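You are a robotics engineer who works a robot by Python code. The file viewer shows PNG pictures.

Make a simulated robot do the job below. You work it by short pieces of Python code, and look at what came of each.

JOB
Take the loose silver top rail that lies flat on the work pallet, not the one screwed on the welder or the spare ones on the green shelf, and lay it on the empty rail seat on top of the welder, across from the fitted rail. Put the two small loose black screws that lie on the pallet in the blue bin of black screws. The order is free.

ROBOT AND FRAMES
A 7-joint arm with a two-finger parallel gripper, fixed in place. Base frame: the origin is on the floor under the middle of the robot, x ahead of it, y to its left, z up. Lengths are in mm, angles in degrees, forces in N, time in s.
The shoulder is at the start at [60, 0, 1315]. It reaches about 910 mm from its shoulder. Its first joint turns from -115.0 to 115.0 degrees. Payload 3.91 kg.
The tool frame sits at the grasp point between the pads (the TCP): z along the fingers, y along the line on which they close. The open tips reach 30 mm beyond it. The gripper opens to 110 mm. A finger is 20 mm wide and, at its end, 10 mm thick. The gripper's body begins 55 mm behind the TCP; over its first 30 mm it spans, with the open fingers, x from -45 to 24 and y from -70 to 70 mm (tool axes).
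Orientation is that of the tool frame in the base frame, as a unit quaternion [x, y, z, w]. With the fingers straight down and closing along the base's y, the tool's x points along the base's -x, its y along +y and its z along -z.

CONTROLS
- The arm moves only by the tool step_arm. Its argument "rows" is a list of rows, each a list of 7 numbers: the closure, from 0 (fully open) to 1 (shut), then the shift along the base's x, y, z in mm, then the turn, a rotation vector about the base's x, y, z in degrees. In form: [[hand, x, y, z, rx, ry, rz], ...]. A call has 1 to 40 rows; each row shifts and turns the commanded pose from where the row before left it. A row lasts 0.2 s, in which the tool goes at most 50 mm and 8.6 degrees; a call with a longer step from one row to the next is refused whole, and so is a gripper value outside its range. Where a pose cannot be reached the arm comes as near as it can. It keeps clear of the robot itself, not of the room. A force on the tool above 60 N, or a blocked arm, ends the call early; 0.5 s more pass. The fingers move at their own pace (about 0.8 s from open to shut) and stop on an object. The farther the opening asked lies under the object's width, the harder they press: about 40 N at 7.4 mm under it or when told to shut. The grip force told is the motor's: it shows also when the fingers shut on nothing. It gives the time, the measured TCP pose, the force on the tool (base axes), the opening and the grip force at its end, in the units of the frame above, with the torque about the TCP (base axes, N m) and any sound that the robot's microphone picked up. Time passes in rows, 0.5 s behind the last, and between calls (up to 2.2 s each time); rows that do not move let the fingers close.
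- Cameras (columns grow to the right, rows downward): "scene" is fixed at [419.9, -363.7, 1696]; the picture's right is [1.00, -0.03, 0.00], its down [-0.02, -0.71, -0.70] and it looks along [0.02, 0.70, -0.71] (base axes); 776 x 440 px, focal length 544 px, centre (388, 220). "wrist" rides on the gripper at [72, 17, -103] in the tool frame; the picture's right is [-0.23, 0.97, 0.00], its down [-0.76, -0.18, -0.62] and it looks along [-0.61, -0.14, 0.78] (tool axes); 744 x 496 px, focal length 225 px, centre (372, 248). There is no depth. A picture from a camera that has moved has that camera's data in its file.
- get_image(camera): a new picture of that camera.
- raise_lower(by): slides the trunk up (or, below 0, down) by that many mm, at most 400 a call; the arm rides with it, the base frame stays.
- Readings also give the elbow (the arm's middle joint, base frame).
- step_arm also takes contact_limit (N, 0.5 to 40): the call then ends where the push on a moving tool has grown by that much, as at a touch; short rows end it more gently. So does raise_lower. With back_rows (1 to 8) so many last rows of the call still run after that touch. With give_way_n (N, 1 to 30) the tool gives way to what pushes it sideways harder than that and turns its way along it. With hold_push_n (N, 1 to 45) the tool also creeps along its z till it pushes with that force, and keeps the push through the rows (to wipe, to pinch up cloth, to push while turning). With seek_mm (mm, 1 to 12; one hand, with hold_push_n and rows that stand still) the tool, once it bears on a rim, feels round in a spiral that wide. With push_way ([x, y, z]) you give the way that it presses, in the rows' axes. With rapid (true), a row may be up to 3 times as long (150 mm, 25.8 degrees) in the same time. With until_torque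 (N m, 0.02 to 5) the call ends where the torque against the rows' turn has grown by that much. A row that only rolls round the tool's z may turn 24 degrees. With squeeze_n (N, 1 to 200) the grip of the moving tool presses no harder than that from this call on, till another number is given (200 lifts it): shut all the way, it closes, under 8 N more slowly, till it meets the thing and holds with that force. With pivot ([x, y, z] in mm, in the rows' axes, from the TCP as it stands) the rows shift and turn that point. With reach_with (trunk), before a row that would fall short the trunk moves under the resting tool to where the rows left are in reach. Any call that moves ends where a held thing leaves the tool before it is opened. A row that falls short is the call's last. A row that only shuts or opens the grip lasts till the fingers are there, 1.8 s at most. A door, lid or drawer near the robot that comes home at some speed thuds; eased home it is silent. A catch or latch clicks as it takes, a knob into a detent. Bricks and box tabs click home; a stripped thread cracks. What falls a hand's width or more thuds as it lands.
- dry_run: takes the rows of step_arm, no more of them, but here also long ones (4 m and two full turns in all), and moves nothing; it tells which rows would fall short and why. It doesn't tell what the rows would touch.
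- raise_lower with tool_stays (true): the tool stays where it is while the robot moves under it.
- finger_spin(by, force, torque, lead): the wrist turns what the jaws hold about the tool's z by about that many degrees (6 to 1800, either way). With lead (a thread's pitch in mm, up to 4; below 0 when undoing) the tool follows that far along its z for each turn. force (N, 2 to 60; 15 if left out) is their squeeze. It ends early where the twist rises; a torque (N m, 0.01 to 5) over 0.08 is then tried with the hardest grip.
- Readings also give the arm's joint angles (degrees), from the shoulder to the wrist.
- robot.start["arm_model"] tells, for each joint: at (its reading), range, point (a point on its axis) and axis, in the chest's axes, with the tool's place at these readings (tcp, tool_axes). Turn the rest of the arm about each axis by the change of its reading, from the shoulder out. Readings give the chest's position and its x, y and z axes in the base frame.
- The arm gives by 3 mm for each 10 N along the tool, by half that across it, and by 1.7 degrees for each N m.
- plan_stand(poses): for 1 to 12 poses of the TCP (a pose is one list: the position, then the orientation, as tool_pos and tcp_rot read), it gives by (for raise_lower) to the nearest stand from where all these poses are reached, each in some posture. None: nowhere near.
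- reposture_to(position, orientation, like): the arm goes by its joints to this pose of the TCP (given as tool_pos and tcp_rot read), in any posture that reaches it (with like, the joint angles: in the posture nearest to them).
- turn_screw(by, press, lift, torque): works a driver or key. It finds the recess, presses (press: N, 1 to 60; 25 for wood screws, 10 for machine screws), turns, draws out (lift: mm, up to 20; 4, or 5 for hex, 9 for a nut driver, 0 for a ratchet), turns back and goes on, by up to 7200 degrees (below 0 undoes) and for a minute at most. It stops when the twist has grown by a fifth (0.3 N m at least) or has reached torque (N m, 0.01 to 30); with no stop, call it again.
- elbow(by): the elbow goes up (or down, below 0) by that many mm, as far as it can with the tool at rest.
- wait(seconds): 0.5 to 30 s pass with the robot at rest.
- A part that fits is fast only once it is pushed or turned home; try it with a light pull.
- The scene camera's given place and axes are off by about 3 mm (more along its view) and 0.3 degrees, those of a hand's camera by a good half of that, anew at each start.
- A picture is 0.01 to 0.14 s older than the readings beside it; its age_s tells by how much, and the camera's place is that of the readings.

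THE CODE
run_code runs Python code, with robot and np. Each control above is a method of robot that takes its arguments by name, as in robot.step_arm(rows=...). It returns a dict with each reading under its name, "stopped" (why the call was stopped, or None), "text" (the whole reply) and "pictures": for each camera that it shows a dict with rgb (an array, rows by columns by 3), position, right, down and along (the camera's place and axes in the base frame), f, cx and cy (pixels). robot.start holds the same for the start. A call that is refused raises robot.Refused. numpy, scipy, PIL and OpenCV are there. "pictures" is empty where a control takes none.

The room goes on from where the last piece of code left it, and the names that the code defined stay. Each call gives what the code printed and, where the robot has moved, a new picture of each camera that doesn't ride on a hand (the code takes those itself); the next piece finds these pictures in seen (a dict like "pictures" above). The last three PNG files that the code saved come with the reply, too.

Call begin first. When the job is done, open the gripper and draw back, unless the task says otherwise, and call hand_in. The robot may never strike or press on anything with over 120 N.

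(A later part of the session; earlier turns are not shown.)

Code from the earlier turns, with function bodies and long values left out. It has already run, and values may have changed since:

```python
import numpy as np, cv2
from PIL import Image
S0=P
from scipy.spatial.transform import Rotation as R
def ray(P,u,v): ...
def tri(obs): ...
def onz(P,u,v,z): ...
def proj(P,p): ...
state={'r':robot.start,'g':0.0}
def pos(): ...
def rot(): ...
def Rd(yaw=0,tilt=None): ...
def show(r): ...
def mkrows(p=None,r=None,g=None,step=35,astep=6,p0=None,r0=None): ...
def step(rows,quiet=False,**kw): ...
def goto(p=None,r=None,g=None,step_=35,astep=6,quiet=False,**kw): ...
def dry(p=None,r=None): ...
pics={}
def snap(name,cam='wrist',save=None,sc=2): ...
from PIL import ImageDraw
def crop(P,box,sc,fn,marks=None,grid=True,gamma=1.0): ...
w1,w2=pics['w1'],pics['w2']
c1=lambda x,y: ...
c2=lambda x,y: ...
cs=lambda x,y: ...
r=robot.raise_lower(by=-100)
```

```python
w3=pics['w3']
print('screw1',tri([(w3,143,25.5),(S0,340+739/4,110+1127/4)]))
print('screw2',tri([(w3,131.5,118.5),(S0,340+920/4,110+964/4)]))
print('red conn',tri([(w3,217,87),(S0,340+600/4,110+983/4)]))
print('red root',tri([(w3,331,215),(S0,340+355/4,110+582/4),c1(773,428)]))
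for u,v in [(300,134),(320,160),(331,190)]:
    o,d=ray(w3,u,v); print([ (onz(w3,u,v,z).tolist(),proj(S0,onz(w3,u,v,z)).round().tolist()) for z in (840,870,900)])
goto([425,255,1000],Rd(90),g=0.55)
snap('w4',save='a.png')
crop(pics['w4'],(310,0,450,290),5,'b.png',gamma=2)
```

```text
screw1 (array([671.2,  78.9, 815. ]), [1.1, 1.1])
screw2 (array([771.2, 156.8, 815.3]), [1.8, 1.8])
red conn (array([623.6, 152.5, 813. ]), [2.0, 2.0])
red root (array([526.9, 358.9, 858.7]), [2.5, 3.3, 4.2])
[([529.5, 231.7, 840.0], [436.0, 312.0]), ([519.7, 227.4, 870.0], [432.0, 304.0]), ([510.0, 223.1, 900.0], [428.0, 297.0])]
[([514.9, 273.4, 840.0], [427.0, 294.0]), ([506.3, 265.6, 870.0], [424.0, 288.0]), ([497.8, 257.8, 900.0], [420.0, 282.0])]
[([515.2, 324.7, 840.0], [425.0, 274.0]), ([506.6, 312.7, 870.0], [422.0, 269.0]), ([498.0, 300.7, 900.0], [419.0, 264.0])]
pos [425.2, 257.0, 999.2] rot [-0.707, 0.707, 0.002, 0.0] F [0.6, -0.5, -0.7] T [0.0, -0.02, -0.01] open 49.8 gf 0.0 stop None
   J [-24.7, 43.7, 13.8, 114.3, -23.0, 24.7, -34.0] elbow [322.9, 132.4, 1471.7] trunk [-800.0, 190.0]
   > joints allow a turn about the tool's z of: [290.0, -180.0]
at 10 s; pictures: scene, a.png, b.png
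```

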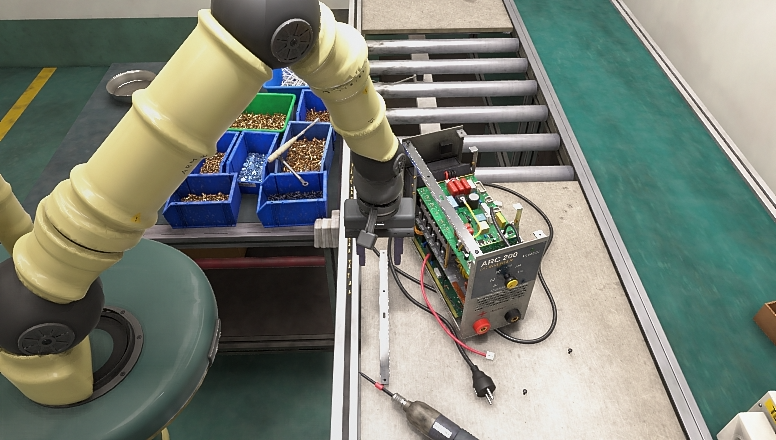

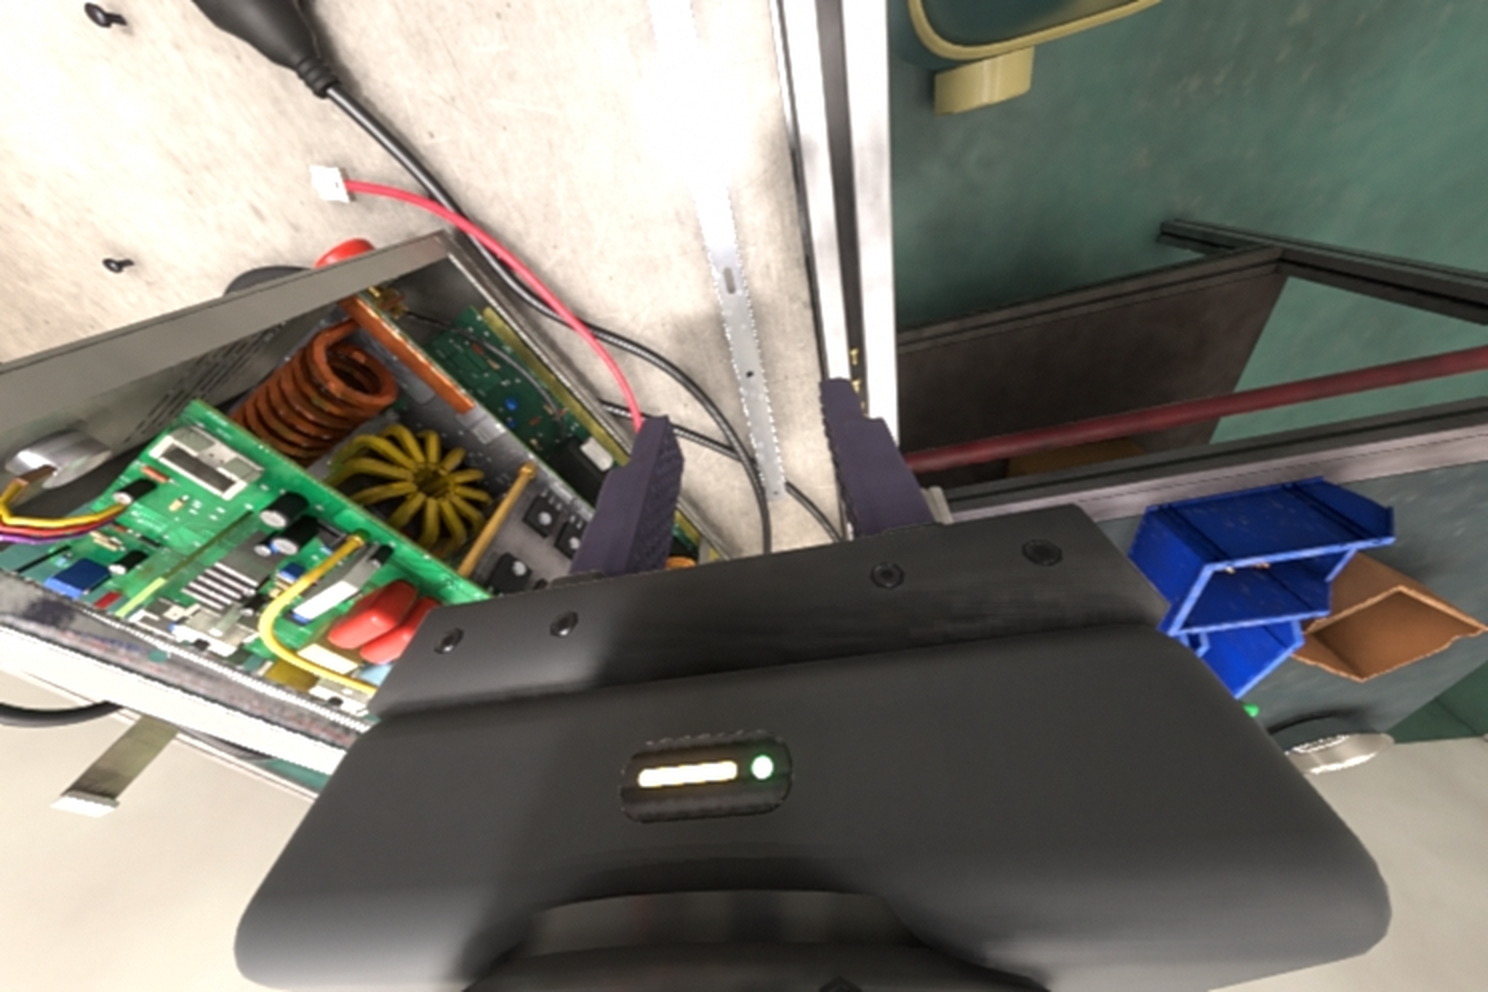

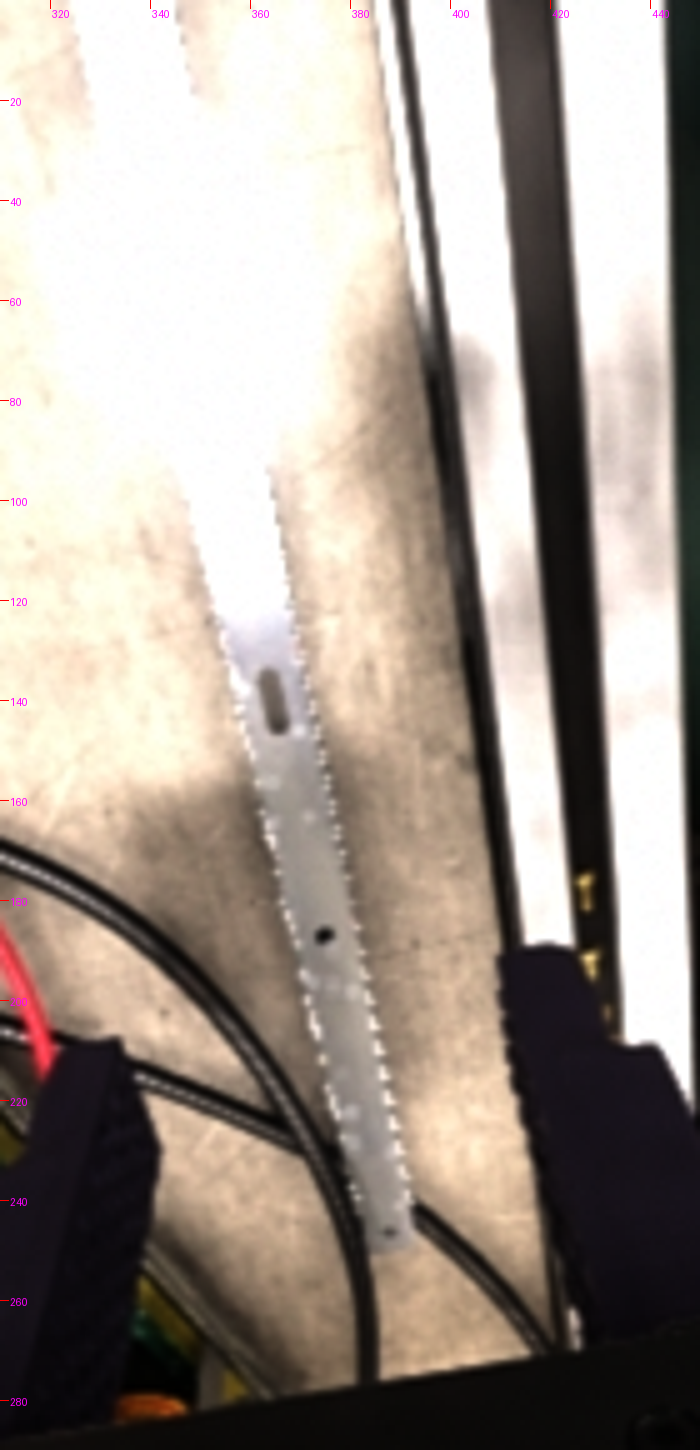

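```python
goto([432,160,930],Rd(90),g=0.6)
snap('w5',save='a.png')
goto([425,250,920],Rd(90),g=0.6)
snap('w6',save='b.png')
```

```text
pos [430.6, 158.8, 932.3] rot [-0.707, 0.707, -0.004, -0.001] F [-0.5, -0.2, 0.2] T [0.0, -0.01, -0.03] open 43.7 gf 0.0 stop None
   J [-18.9, 49.7, 5.7, 122.1, -30.1, 9.5, -37.5] elbow [364.1, 109.0, 1440.2] trunk [-800.0, 190.0]
   > joints allow a turn about the tool's z of: [310.0, -170.0]
pos [426.1, 250.2, 921.8] rot [-0.707, 0.708, -0.001, 0.001] F [0.5, 0.6, 0.4] T [0.04, 0.02, 0.03] open 43.7 gf 0.0 stop None
   J [-28.6, 53.4, 7.6, 113.5, -25.8, 14.5, -31.7] elbow [350.8, 162.8, 1416.9] trunk [-800.0, 190.0]
   > joints allow a turn about the tool's z of: [290.0, -180.0]
at 13 s; pictures: scene, a.png, b.png
```

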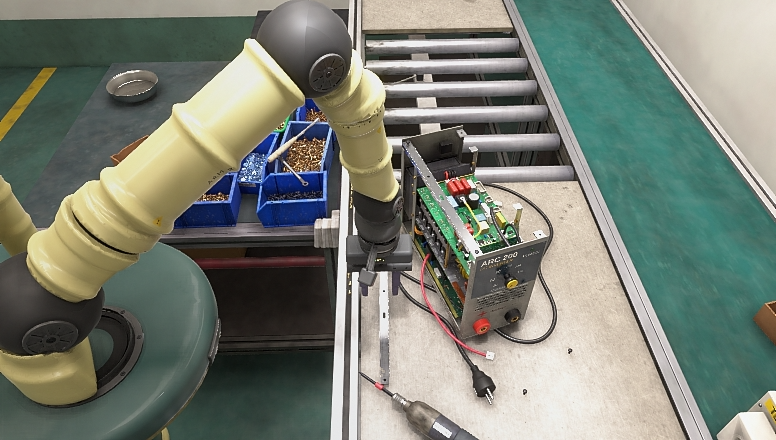

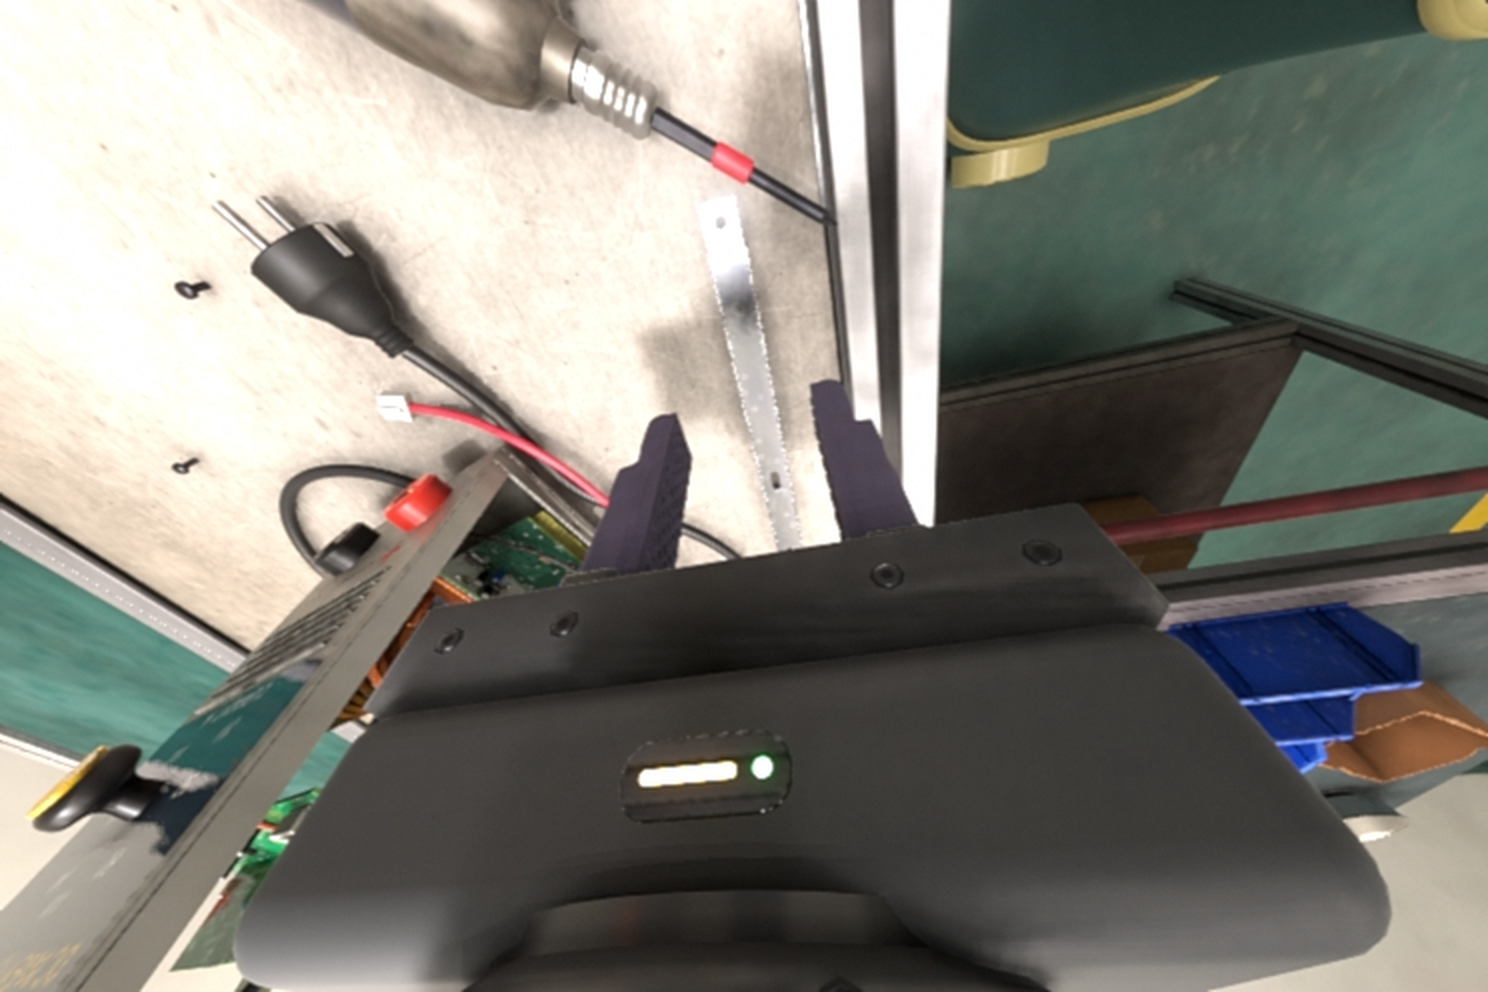

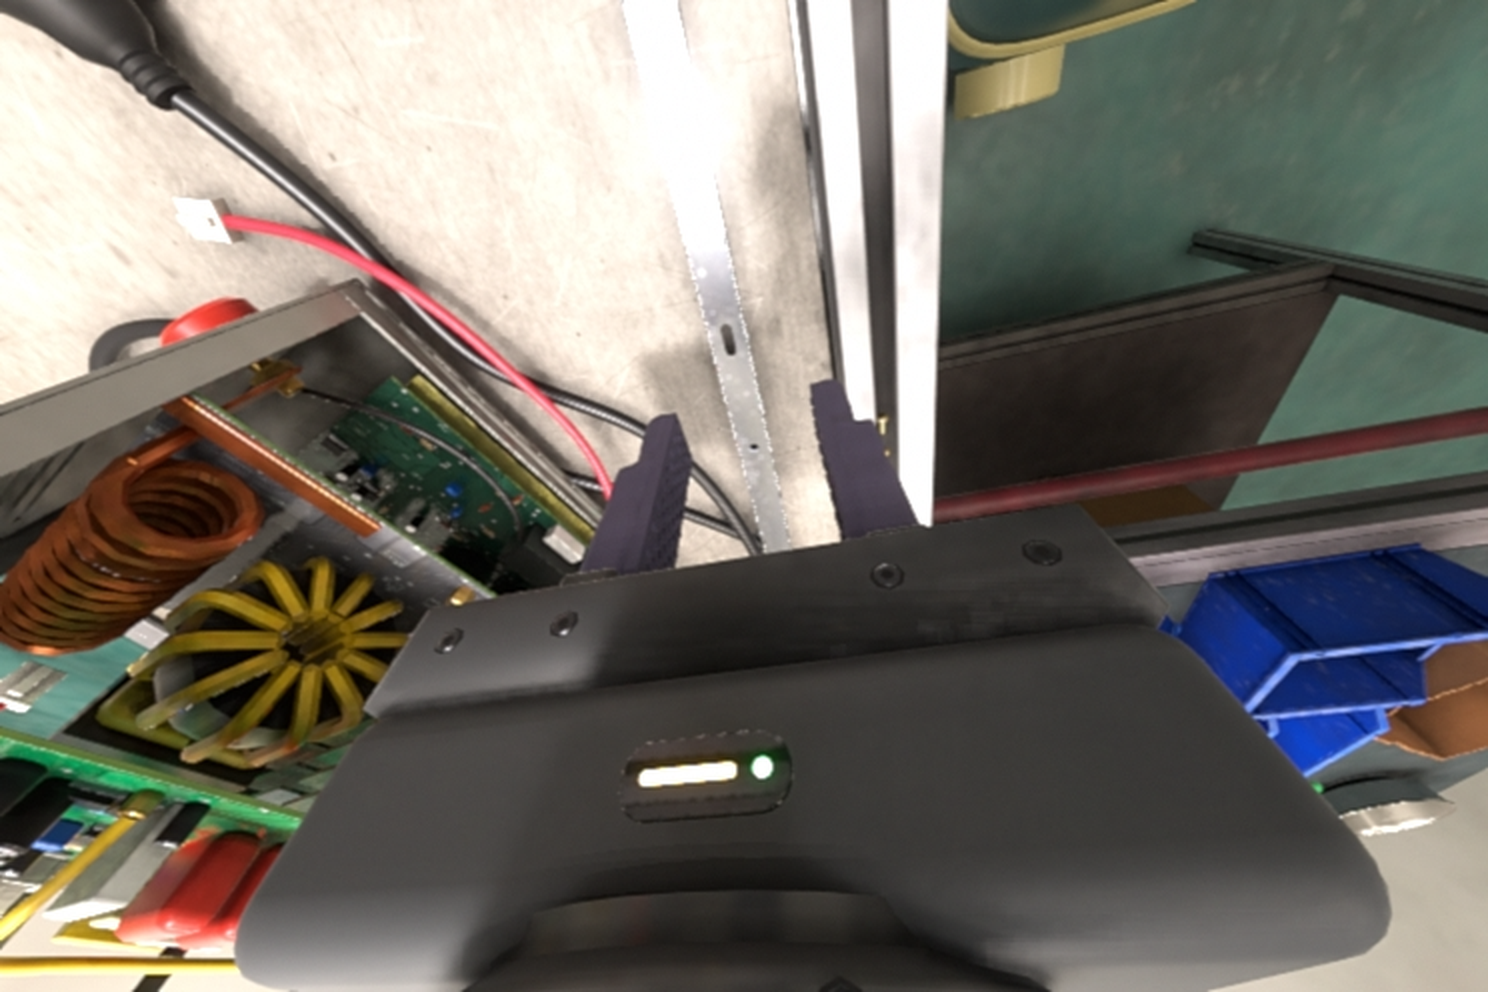

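```python
w4,w5,w6=pics['w4'],pics['w5'],pics['w6']
crop(w5,(330,80,440,280),7,'a.png',gamma=2)
crop(w6,(320,110,440,280),7,'b.png',gamma=2)
crop(S0,(360,240,410,395),9,'c.png',gamma=2)
```

```text
at 13 s; pictures: a.png, b.png, c.png
```

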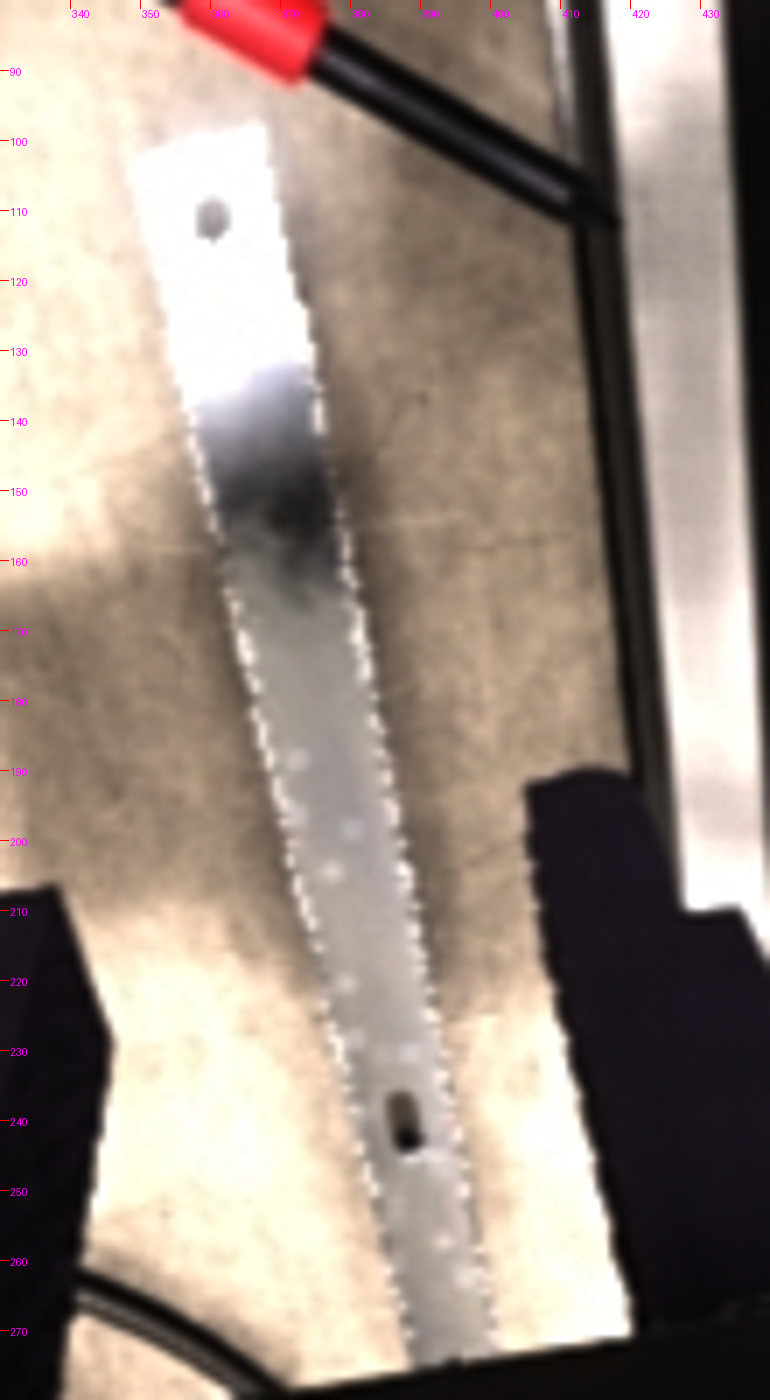

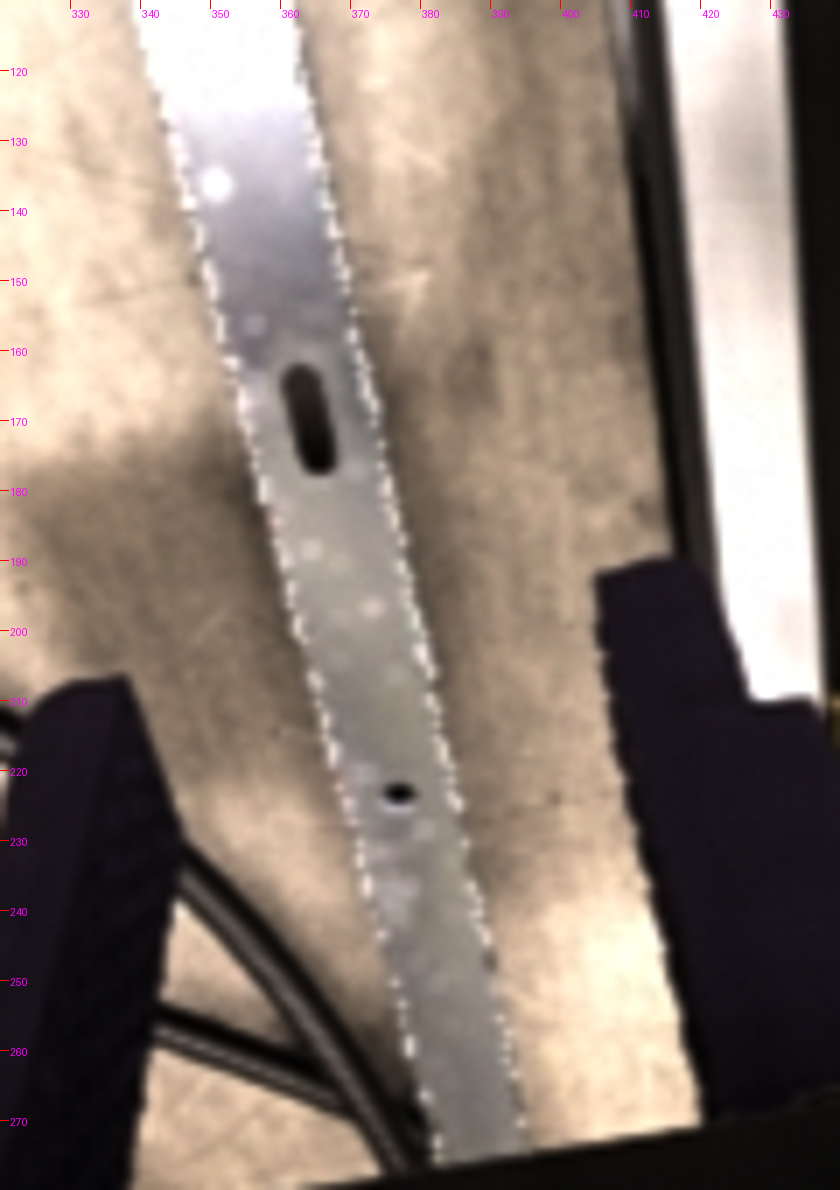

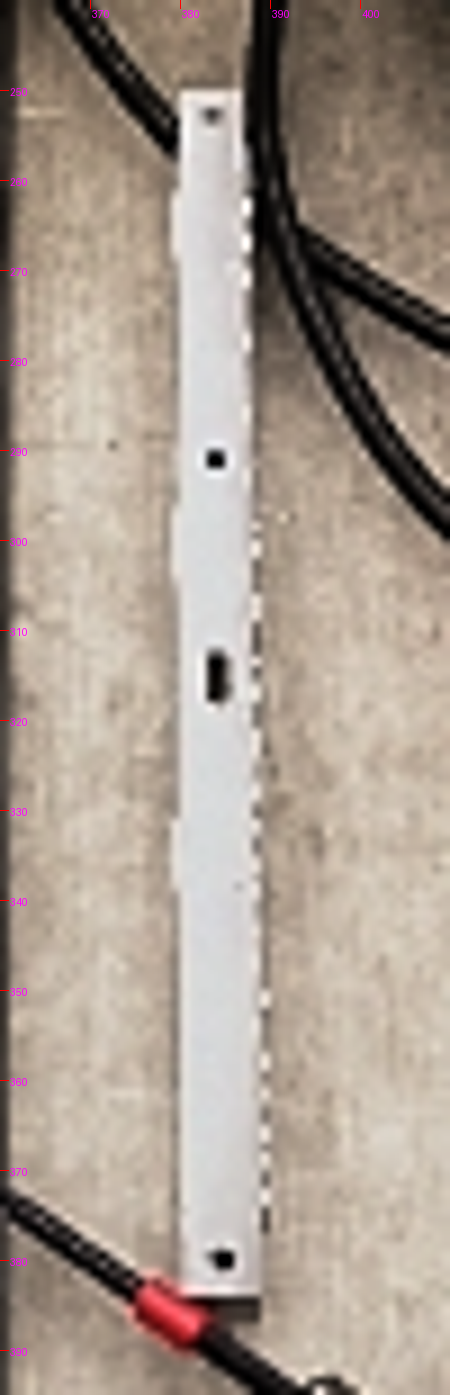

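```python
c4=lambda x,y:(w4,310+x/5,y/5)
c5=lambda x,y:(w5,330+x/7,80+y/7)
c6=lambda x,y:(w6,320+x/7,110+y/7)
print('slot',tri([c4(273,702),c5(404,1122),c6(309,420),c1(415,209)]),tri([c5(404,1122),c6(309,420)]))
print('hole',tri([c4(324,935),c6(399,793),(w3,375.3,162.3)]))
print('near',tri([c5(212,219),c1(94,296)]))
print('far',tri([c4(390,1232),c1(840,95)]))
for z in (817,819,821):
    print(z,'near',onz(*c5(212,219),z),'corners',onz(*c5(128,153),z),onz(*c5(265,120),z),'slot',onz(*c6(309,420),z),onz(*c5(404,1122),z),'hole',onz(*c6(399,793),z),'far',onz(*c4(390,1232),z),onz(*c1(840,95),z))
    print('  edges',onz(*c6(250,450),z),onz(*c6(380,420),z),onz(*c6(345,800),z),onz(*c6(460,790),z), onz(*c5(245,650),z),onz(*c5(365,630),z))
print('pallet edge',onz(*c6(645,300),812),onz(*c6(690,300),825), onz(*c5(605,500),812))
print('pallet mark',tri([c5(423,398),(w6,367.5,0)]) )
```

```text
slot (array([432.5, 243.5, 824.4]), [2.1, 0.3, 0.5, 2.6]) (array([432.4, 244.2, 822.9]), [0.1, 0.1])
hole (array([432.5, 302.9, 821.1]), [0.7, 0.9, 0.1])
near (array([431.4, 109.8, 822.1]), [1.4, 1.4])
far (array([435.6, 402.5, 823.7]), [2.4, 2.4])
817 near [430.4 110.5 817. ] corners [438.3 101.8 817. ] [421.8 102.3 817. ] slot [433.  246.2 817. ] [433.  248.5 817. ] hole [433.9 305.3 817. ] far [433.8 408.  817. ] [438.2 402.8 817. ]
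  edges [441.6 248.3 817. ] [423.8 248.3 817. ] [442.4 304.6 817. ] [424.6 306.9 817. ] [439.5 162.2 817. ] [422.4 163.3 817. ]
819 near [430.2 110.3 819. ] corners [438.1 101.6 819. ] [421.7 102.2 819. ] slot [432.7 245.5 819. ] [432.8 247.1 819. ] hole [433.7 304.1 819. ] far [433.6 406.5 819. ] [438.1 402.7 819. ]
  edges [441.3 247.6 819. ] [423.7 247.6 819. ] [442.  303.4 819. ] [424.5 305.6 819. ] [439.2 161.6 819. ] [422.3 162.6 819. ]
821 near [430.1 110.1 821. ] corners [437.9 101.5 821. ] [421.6 102.  821. ] slot [432.5 244.8 821. ] [432.6 245.6 821. ] hole [433.4 302.8 821. ] far [433.5 404.9 821. ] [438.1 402.5 821. ]
  edges [441.  246.9 821. ] [423.5 246.9 821. ] [441.7 302.2 821. ] [424.3 304.4 821. ] [439.  160.9 821. ] [422.2 161.9 821. ]
pallet edge [387.5 242.7 812. ] [383.5 239.9 825. ] [387.2 155.1 812. ]
pallet mark (array([406.2, 140.1, 797.7]), [2.5, 2.5])
at 13 s; pictures: none, as the robot has not moved
```

```python
goto([425,200,1130],Rd(90),g=0.6)
print('driver end',tri([(w1,225,215),(w2,185.5,160)]))
print('hose',tri([(w1,188,300),(w2,149,262)]))
print('hose',tri([(w1,169,307),(w2,125,271)]))
print('hose',tri([(w1,153,322),(w2,107,285)]))
print('hose',tri([(w1,139,339),(w2,85,302)]))
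print('hose',tri([(w1,120,357),(w2,59,322)]))
print('hose',tri([(w1,99,381),(w2,27,346)]))
print('knob',tri([(w5,33,391),(S0,340+688/4,110+693/4),(w3,123,147)]))
print('s1 head',onz(w5,92,145,816),'tip',onz(w5,104,143,814), onz(w4,48,7,816),onz(w4,62,11,814))
print('s2 head',onz(w5,90,233.5,816),'tip',onz(w5,99,231,814), onz(w4,55,132.5,816),onz(w4,66,131,814))
print('plug',onz(w5,108,102,825),onz(w5,128,132,825))
def Rt(yaw,tilt):
    # tilt about the tool's y (closing) axis
    return Rd(yaw)*R.from_euler('y',tilt,degrees=True)
for t in (0,-10,-20,-30):
    rr=Rt(20,t); print(t, rr.as_matrix()[:,2].round(2), robot.plan_stand(poses=[[771,157,842,*rr.as_quat()]])['text'])
print(robot.plan_stand(poses=[[671,79,842,*Rd(20).as_quat()]])['text'])
```

```text
pos [425.0, 200.2, 1124.0] rot [0.708, -0.707, 0.0, 0.0] F [0.0, -0.5, 0.2] T [0.02, 0.01, 0.01] open 43.7 gf 0.0 stop None
   J [-10.2, 26.5, 23.4, 117.8, -16.3, 38.7, -45.9] elbow [258.4, 50.7, 1549.0] trunk [-800.0, 190.0]
   > joints allow a turn about the tool's z of: [300.0, -170.0]
driver end (array([626.7, -75.9, 831.4]), [1.4, 1.4])
hose (array([ 803. , -256.9,  930.6]), [0.9, 0.9])
hose (array([ 804.4, -310.6,  946.1]), [1.2, 1.2])
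hose (array([ 809.7, -330.1,  984.9]), [1.4, 1.4])
hose (array([ 804.8, -319.1, 1038.3]), [0.3, 0.3])
hose (array([ 812. , -343.5, 1077.3]), [0.4, 0.4])
hose (array([ 805.3, -330.5, 1132.8]), [0.1, 0.1])
knob (array([639.9, 183.9, 986.6]), [1.0, 1.2, 0.3])
s1 head [680.1  79.9 816. ] tip [669.8  81.  814. ] [675.  77. 816.] [667.5  81.  814. ]
s2 head [780.4 158.9 816. ] tip [769.5 159.1 814. ] [777.3 155.7 816. ] [765.8 157.2 814. ]
plug [625.   57.4 825. ] [628.5  78.9 825. ]
0 [ 0.  0. -1.] by: None
-10 [ 0.16  0.06 -0.98] by: None
-20 [ 0.32  0.12 -0.94] by: -100.0
-30 [ 0.47  0.17 -0.87] by: -200.0
by: -100.0
at 14 s; pictures: scene
```

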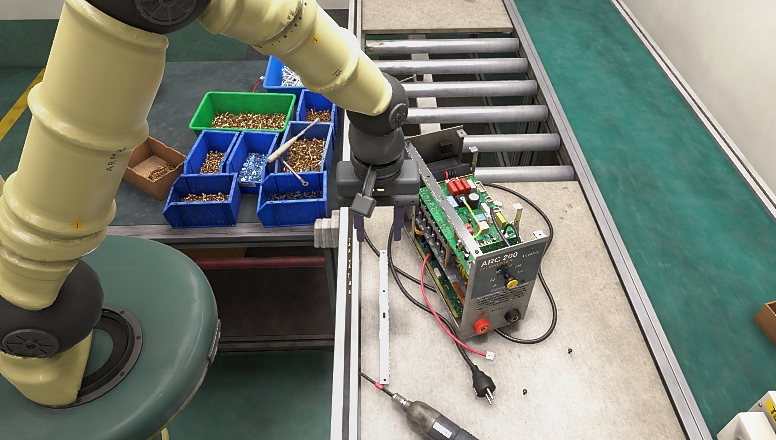

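```python
goto([560,70,1130],Rd(10),g=0.7,quiet=True)
goto([670,75,1110],Rd(10),g=0.7)
r=robot.raise_lower(by=-130); state['r']=r; show(r)
snap('w7',save='a.png')
```

```text
pos [670.2, 77.8, 1110.6] rot [-0.088, 0.996, 0.001, -0.002] F [0.6, 0.2, -0.2] T [-0.01, 0.04, -0.01] open 32.7 gf 0.0 stop None
   J [-6.3, 50.8, 1.4, 68.3, -1.2, 61.1, -2.1] elbow [382.6, 37.4, 1434.3] trunk [-800.0, 190.0]
   > joints allow a turn about the tool's z of: [200.0, -200.0]
pos [671.0, 77.2, 981.2] rot [-0.087, 0.996, 0.001, -0.001] F [-0.7, 0.4, 0.2] T [0.0, -0.02, 0.0] open 32.7 gf 0.0 stop None
   J [-6.6, 50.5, 1.0, 68.4, -0.7, 61.2, -2.5] elbow [382.0, 38.5, 1304.2] trunk [-670.0, 320.0]
at 21 s; pictures: scene, a.png
```

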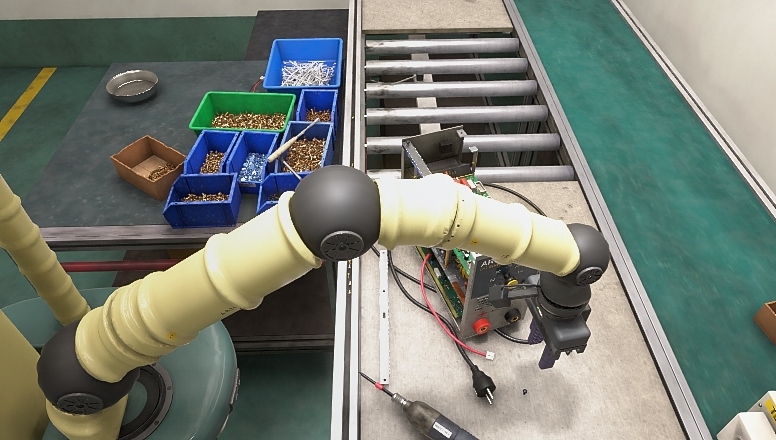

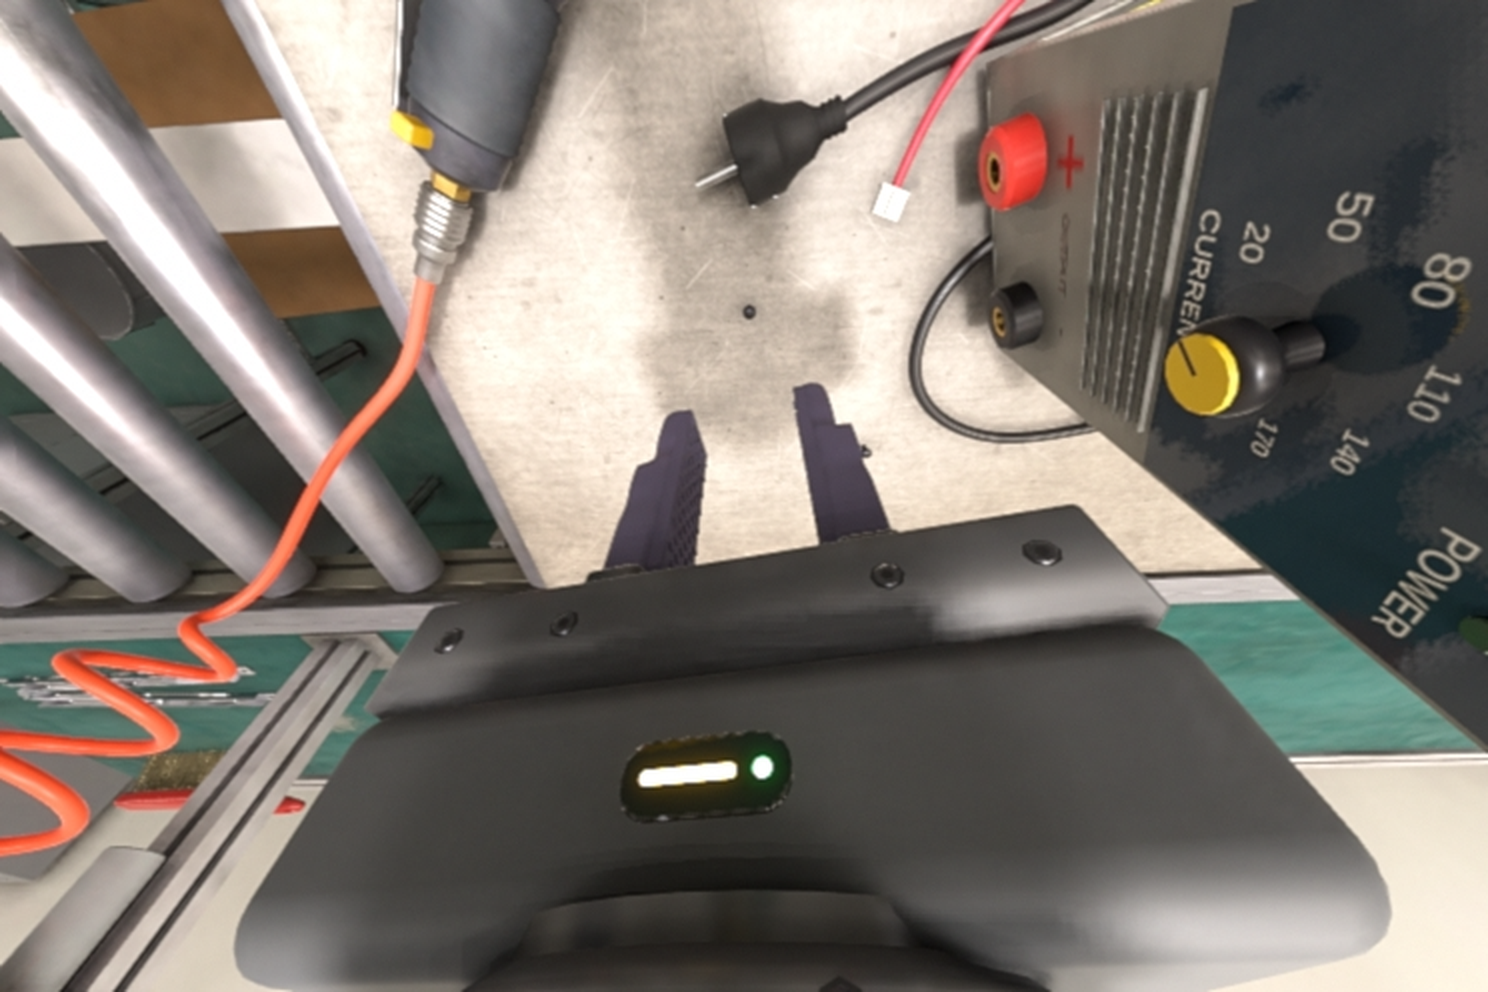

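```python
w7=pics['w7']
print('knob',tri([(w5,33,391),(w7,601,187),(w3,123,147)]))
print('s1',tri([(w7,374.5,156),(w5,92,145),(w4,48,7)]))
goto([672,70,900],Rd(10),g=0.7)
w8=snap('w8',save='a.png')
def tiles(items,fn,h=14,sc=14):
    ims=[]
    for P,(u,v) in items:
        u=int(u);v=int(v)
        im=Image.fromarray(P['rgb']).crop((u-h,v-h,u+h,v+h)).resize((2*h*sc,2*h*sc),Image.BICUBIC)
        d=ImageDraw.Draw(im); d.text((2,2),f'{u-h},{v-h} x{sc}',fill=(255,0,0)); ims.append(im)
    n=len(ims); c=min(n,4); W=Image.new('RGB',(c*2*h*sc,((n+c-1)//c)*2*h*sc))
    for i,im in enumerate(ims): W.paste(im,((i%c)*2*h*sc,(i//c)*2*h*sc))
    W.save(fn)
s1=[672,79,817]; s2=[772,157,817]
tiles([(P,proj(P,s1)) for P in (S0,w5,w7,w8)]+[(P,proj(P,s2)) for P in (S0,w5,w4,w8)],'b.png')
```

```text
knob (array([643.6, 184.9, 985.4]), [1.7, 1.6, 1.8])
s1 (array([672.5,  79.5, 821.1]), [1.0, 1.0, 1.9])
pos [669.2, 69.6, 898.8] rot [-0.087, 0.996, 0.001, -0.001] F [0.0, 0.8, 0.3] T [-0.03, 0.02, 0.01] open 32.7 gf 0.0 stop None
   J [-6.0, 57.0, 1.0, 71.2, -0.9, 51.9, -3.0] elbow [402.1, 36.9, 1267.4] trunk [-670.0, 320.0]
   > joints allow a turn about the tool's z of: [210.0, -200.0]
at 22 s; pictures: scene, a.png, b.png
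```

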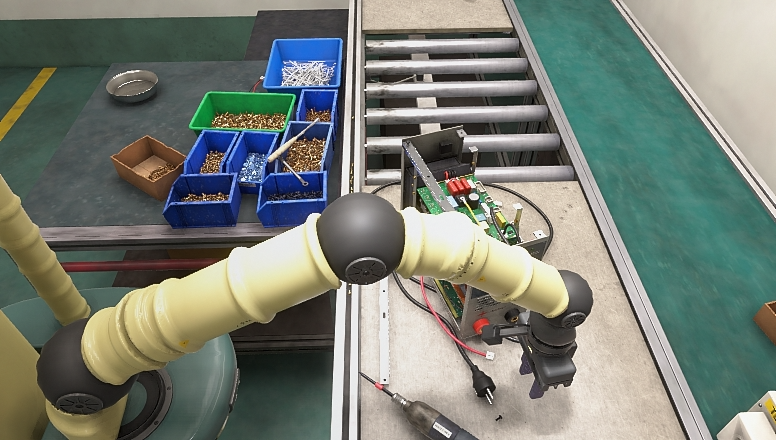

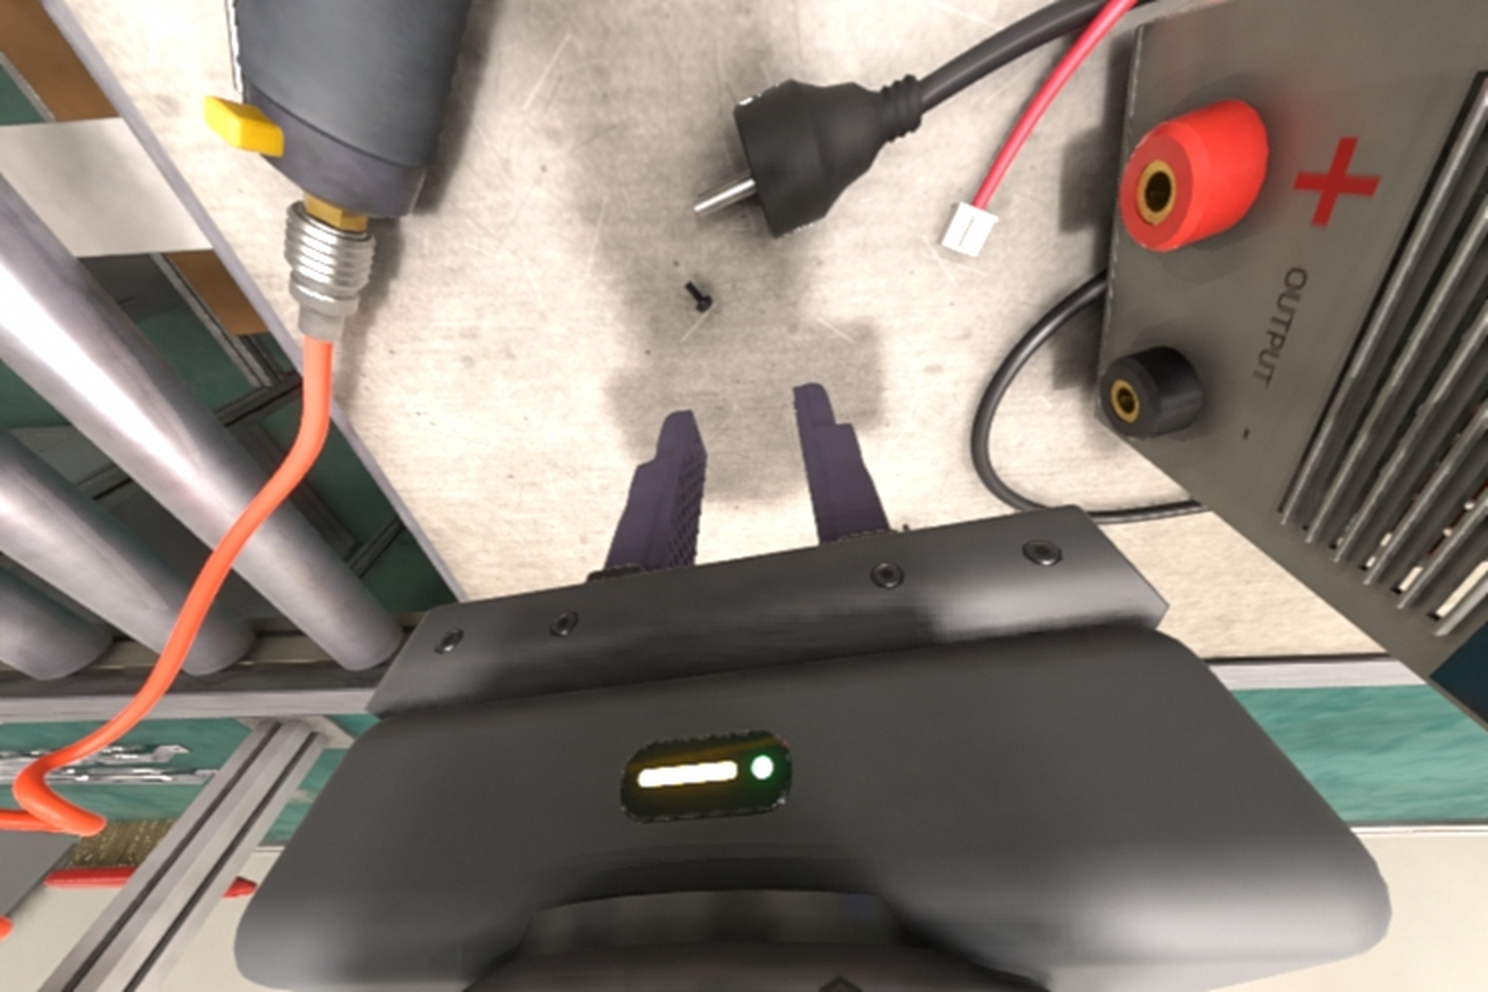

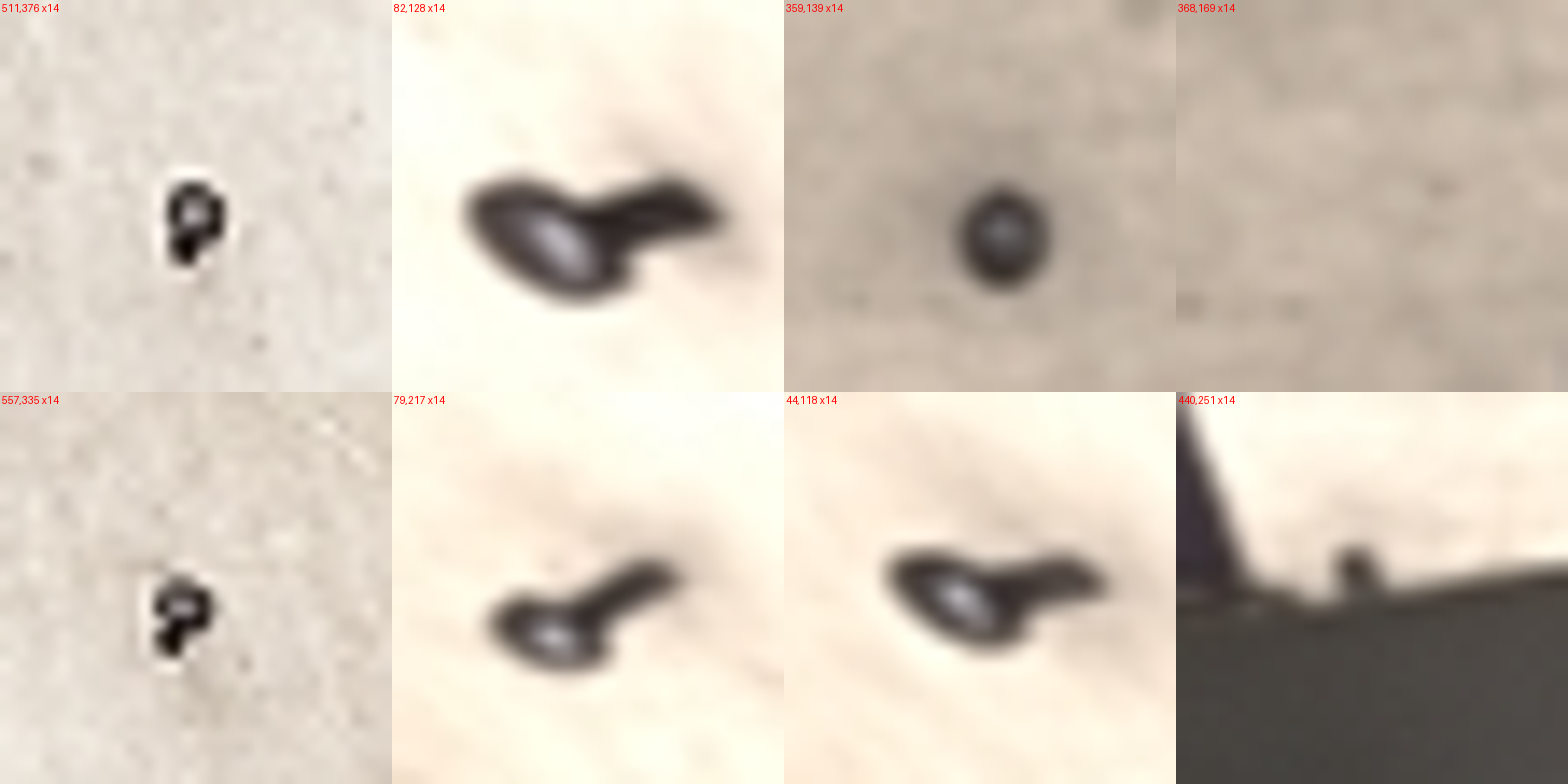

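```python
r=robot.wait(seconds=1.5); state['r']=r; show(r)
w9=snap('w9',save='a.png'); s9=snap('s9',cam='scene')
def blob(P,u,v,h=10,th=0.5):
    u=int(round(u));v=int(round(v))
    g=P['rgb'][v-h:v+h,u-h:u+h].astype(float).mean(2)
    bg=np.median(g); w=np.clip(bg-g-(bg-g.min())*0.35,0,None)
    yy,xx=np.mgrid[v-h:v+h,u-h:u+h]+0.5
    return (xx*w).sum()/w.sum(),(yy*w).sum()/w.sum()
print(blob(w8,349,148),blob(w9,349,148),blob(s9,499,417), blob(seen['scene'],499,417))
tiles([(w8,(349,148)),(w9,(349,148)),(s9,(499,417))],'b.png')
```

```text
pos [669.6, 69.4, 899.2] rot [-0.087, 0.996, -0.004, -0.002] F [0.5, 0.7, 0.3] T [-0.02, -0.01, 0.0] open 32.7 gf 0.1 stop None
   J [-6.3, 56.9, 0.6, 71.3, -1.2, 51.9, -2.7] elbow [402.6, 37.0, 1267.8] trunk [-670.0, 320.0]
   > mean force: [-0.12, 0.05, 0.14]
(np.float64(349.66364425459994), np.float64(148.7961545050653)) (np.float64(344.1831200000001), np.float64(152.91776000000004)) (np.float64(499.1708768267224), np.float64(418.0515657620042)) (np.float64(499.156269545793), np.float64(418.0578853313478))
at 24 s; pictures: scene, a.png, b.png
```

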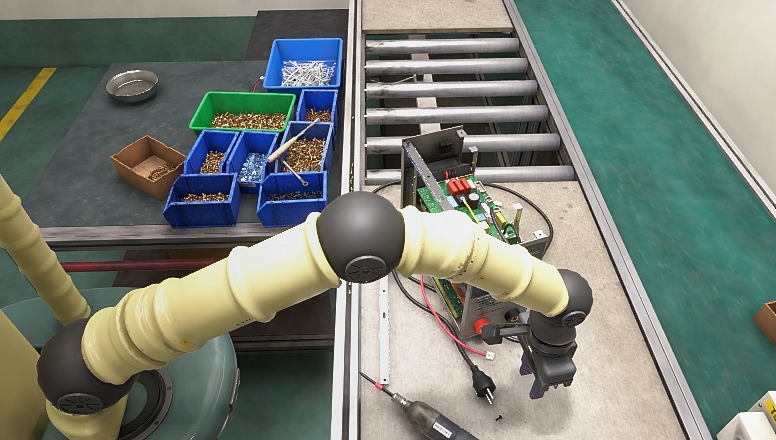

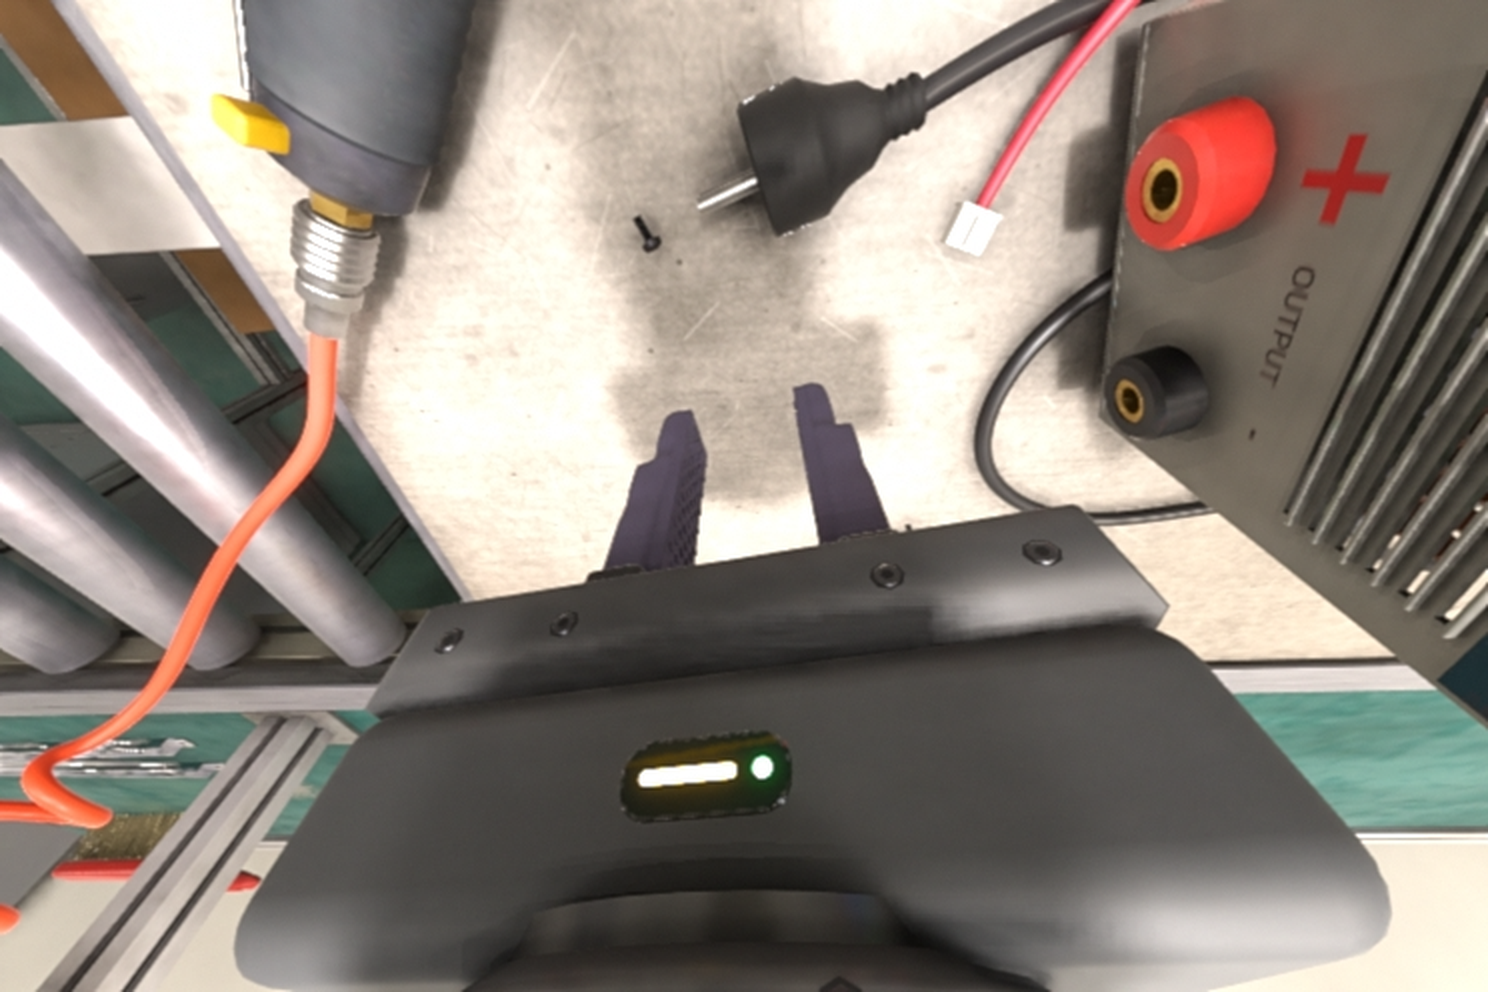

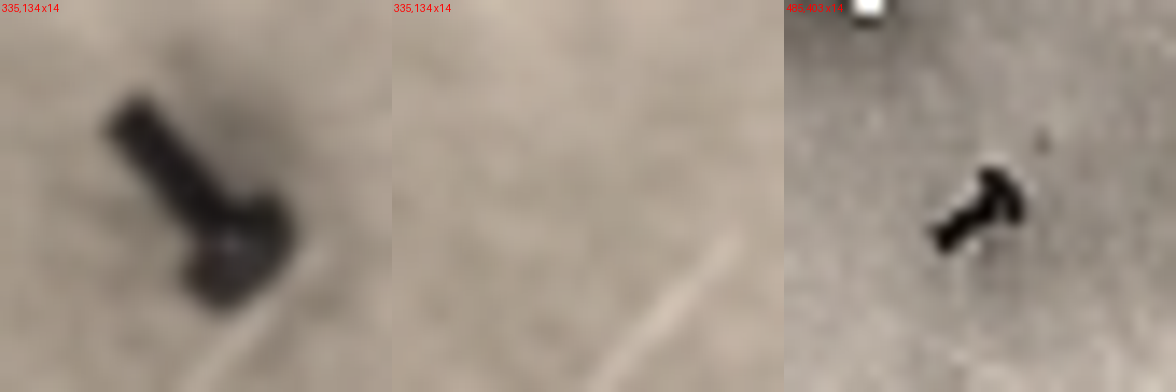

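```python
crop(w9,(300,70,400,150),12,'a.png')
crop(s9,(460,360,530,435),12,'b.png')
d=np.abs(s9['rgb'].astype(int)-S0['rgb'].astype(int)).max(2)
Image.fromarray(np.clip(d*3,0,255).astype(np.uint8)).crop((340,110,700,440)).resize((1080,990)).save('c.png')
```

```text
at 24 s; pictures: a.png, b.png, c.png
```

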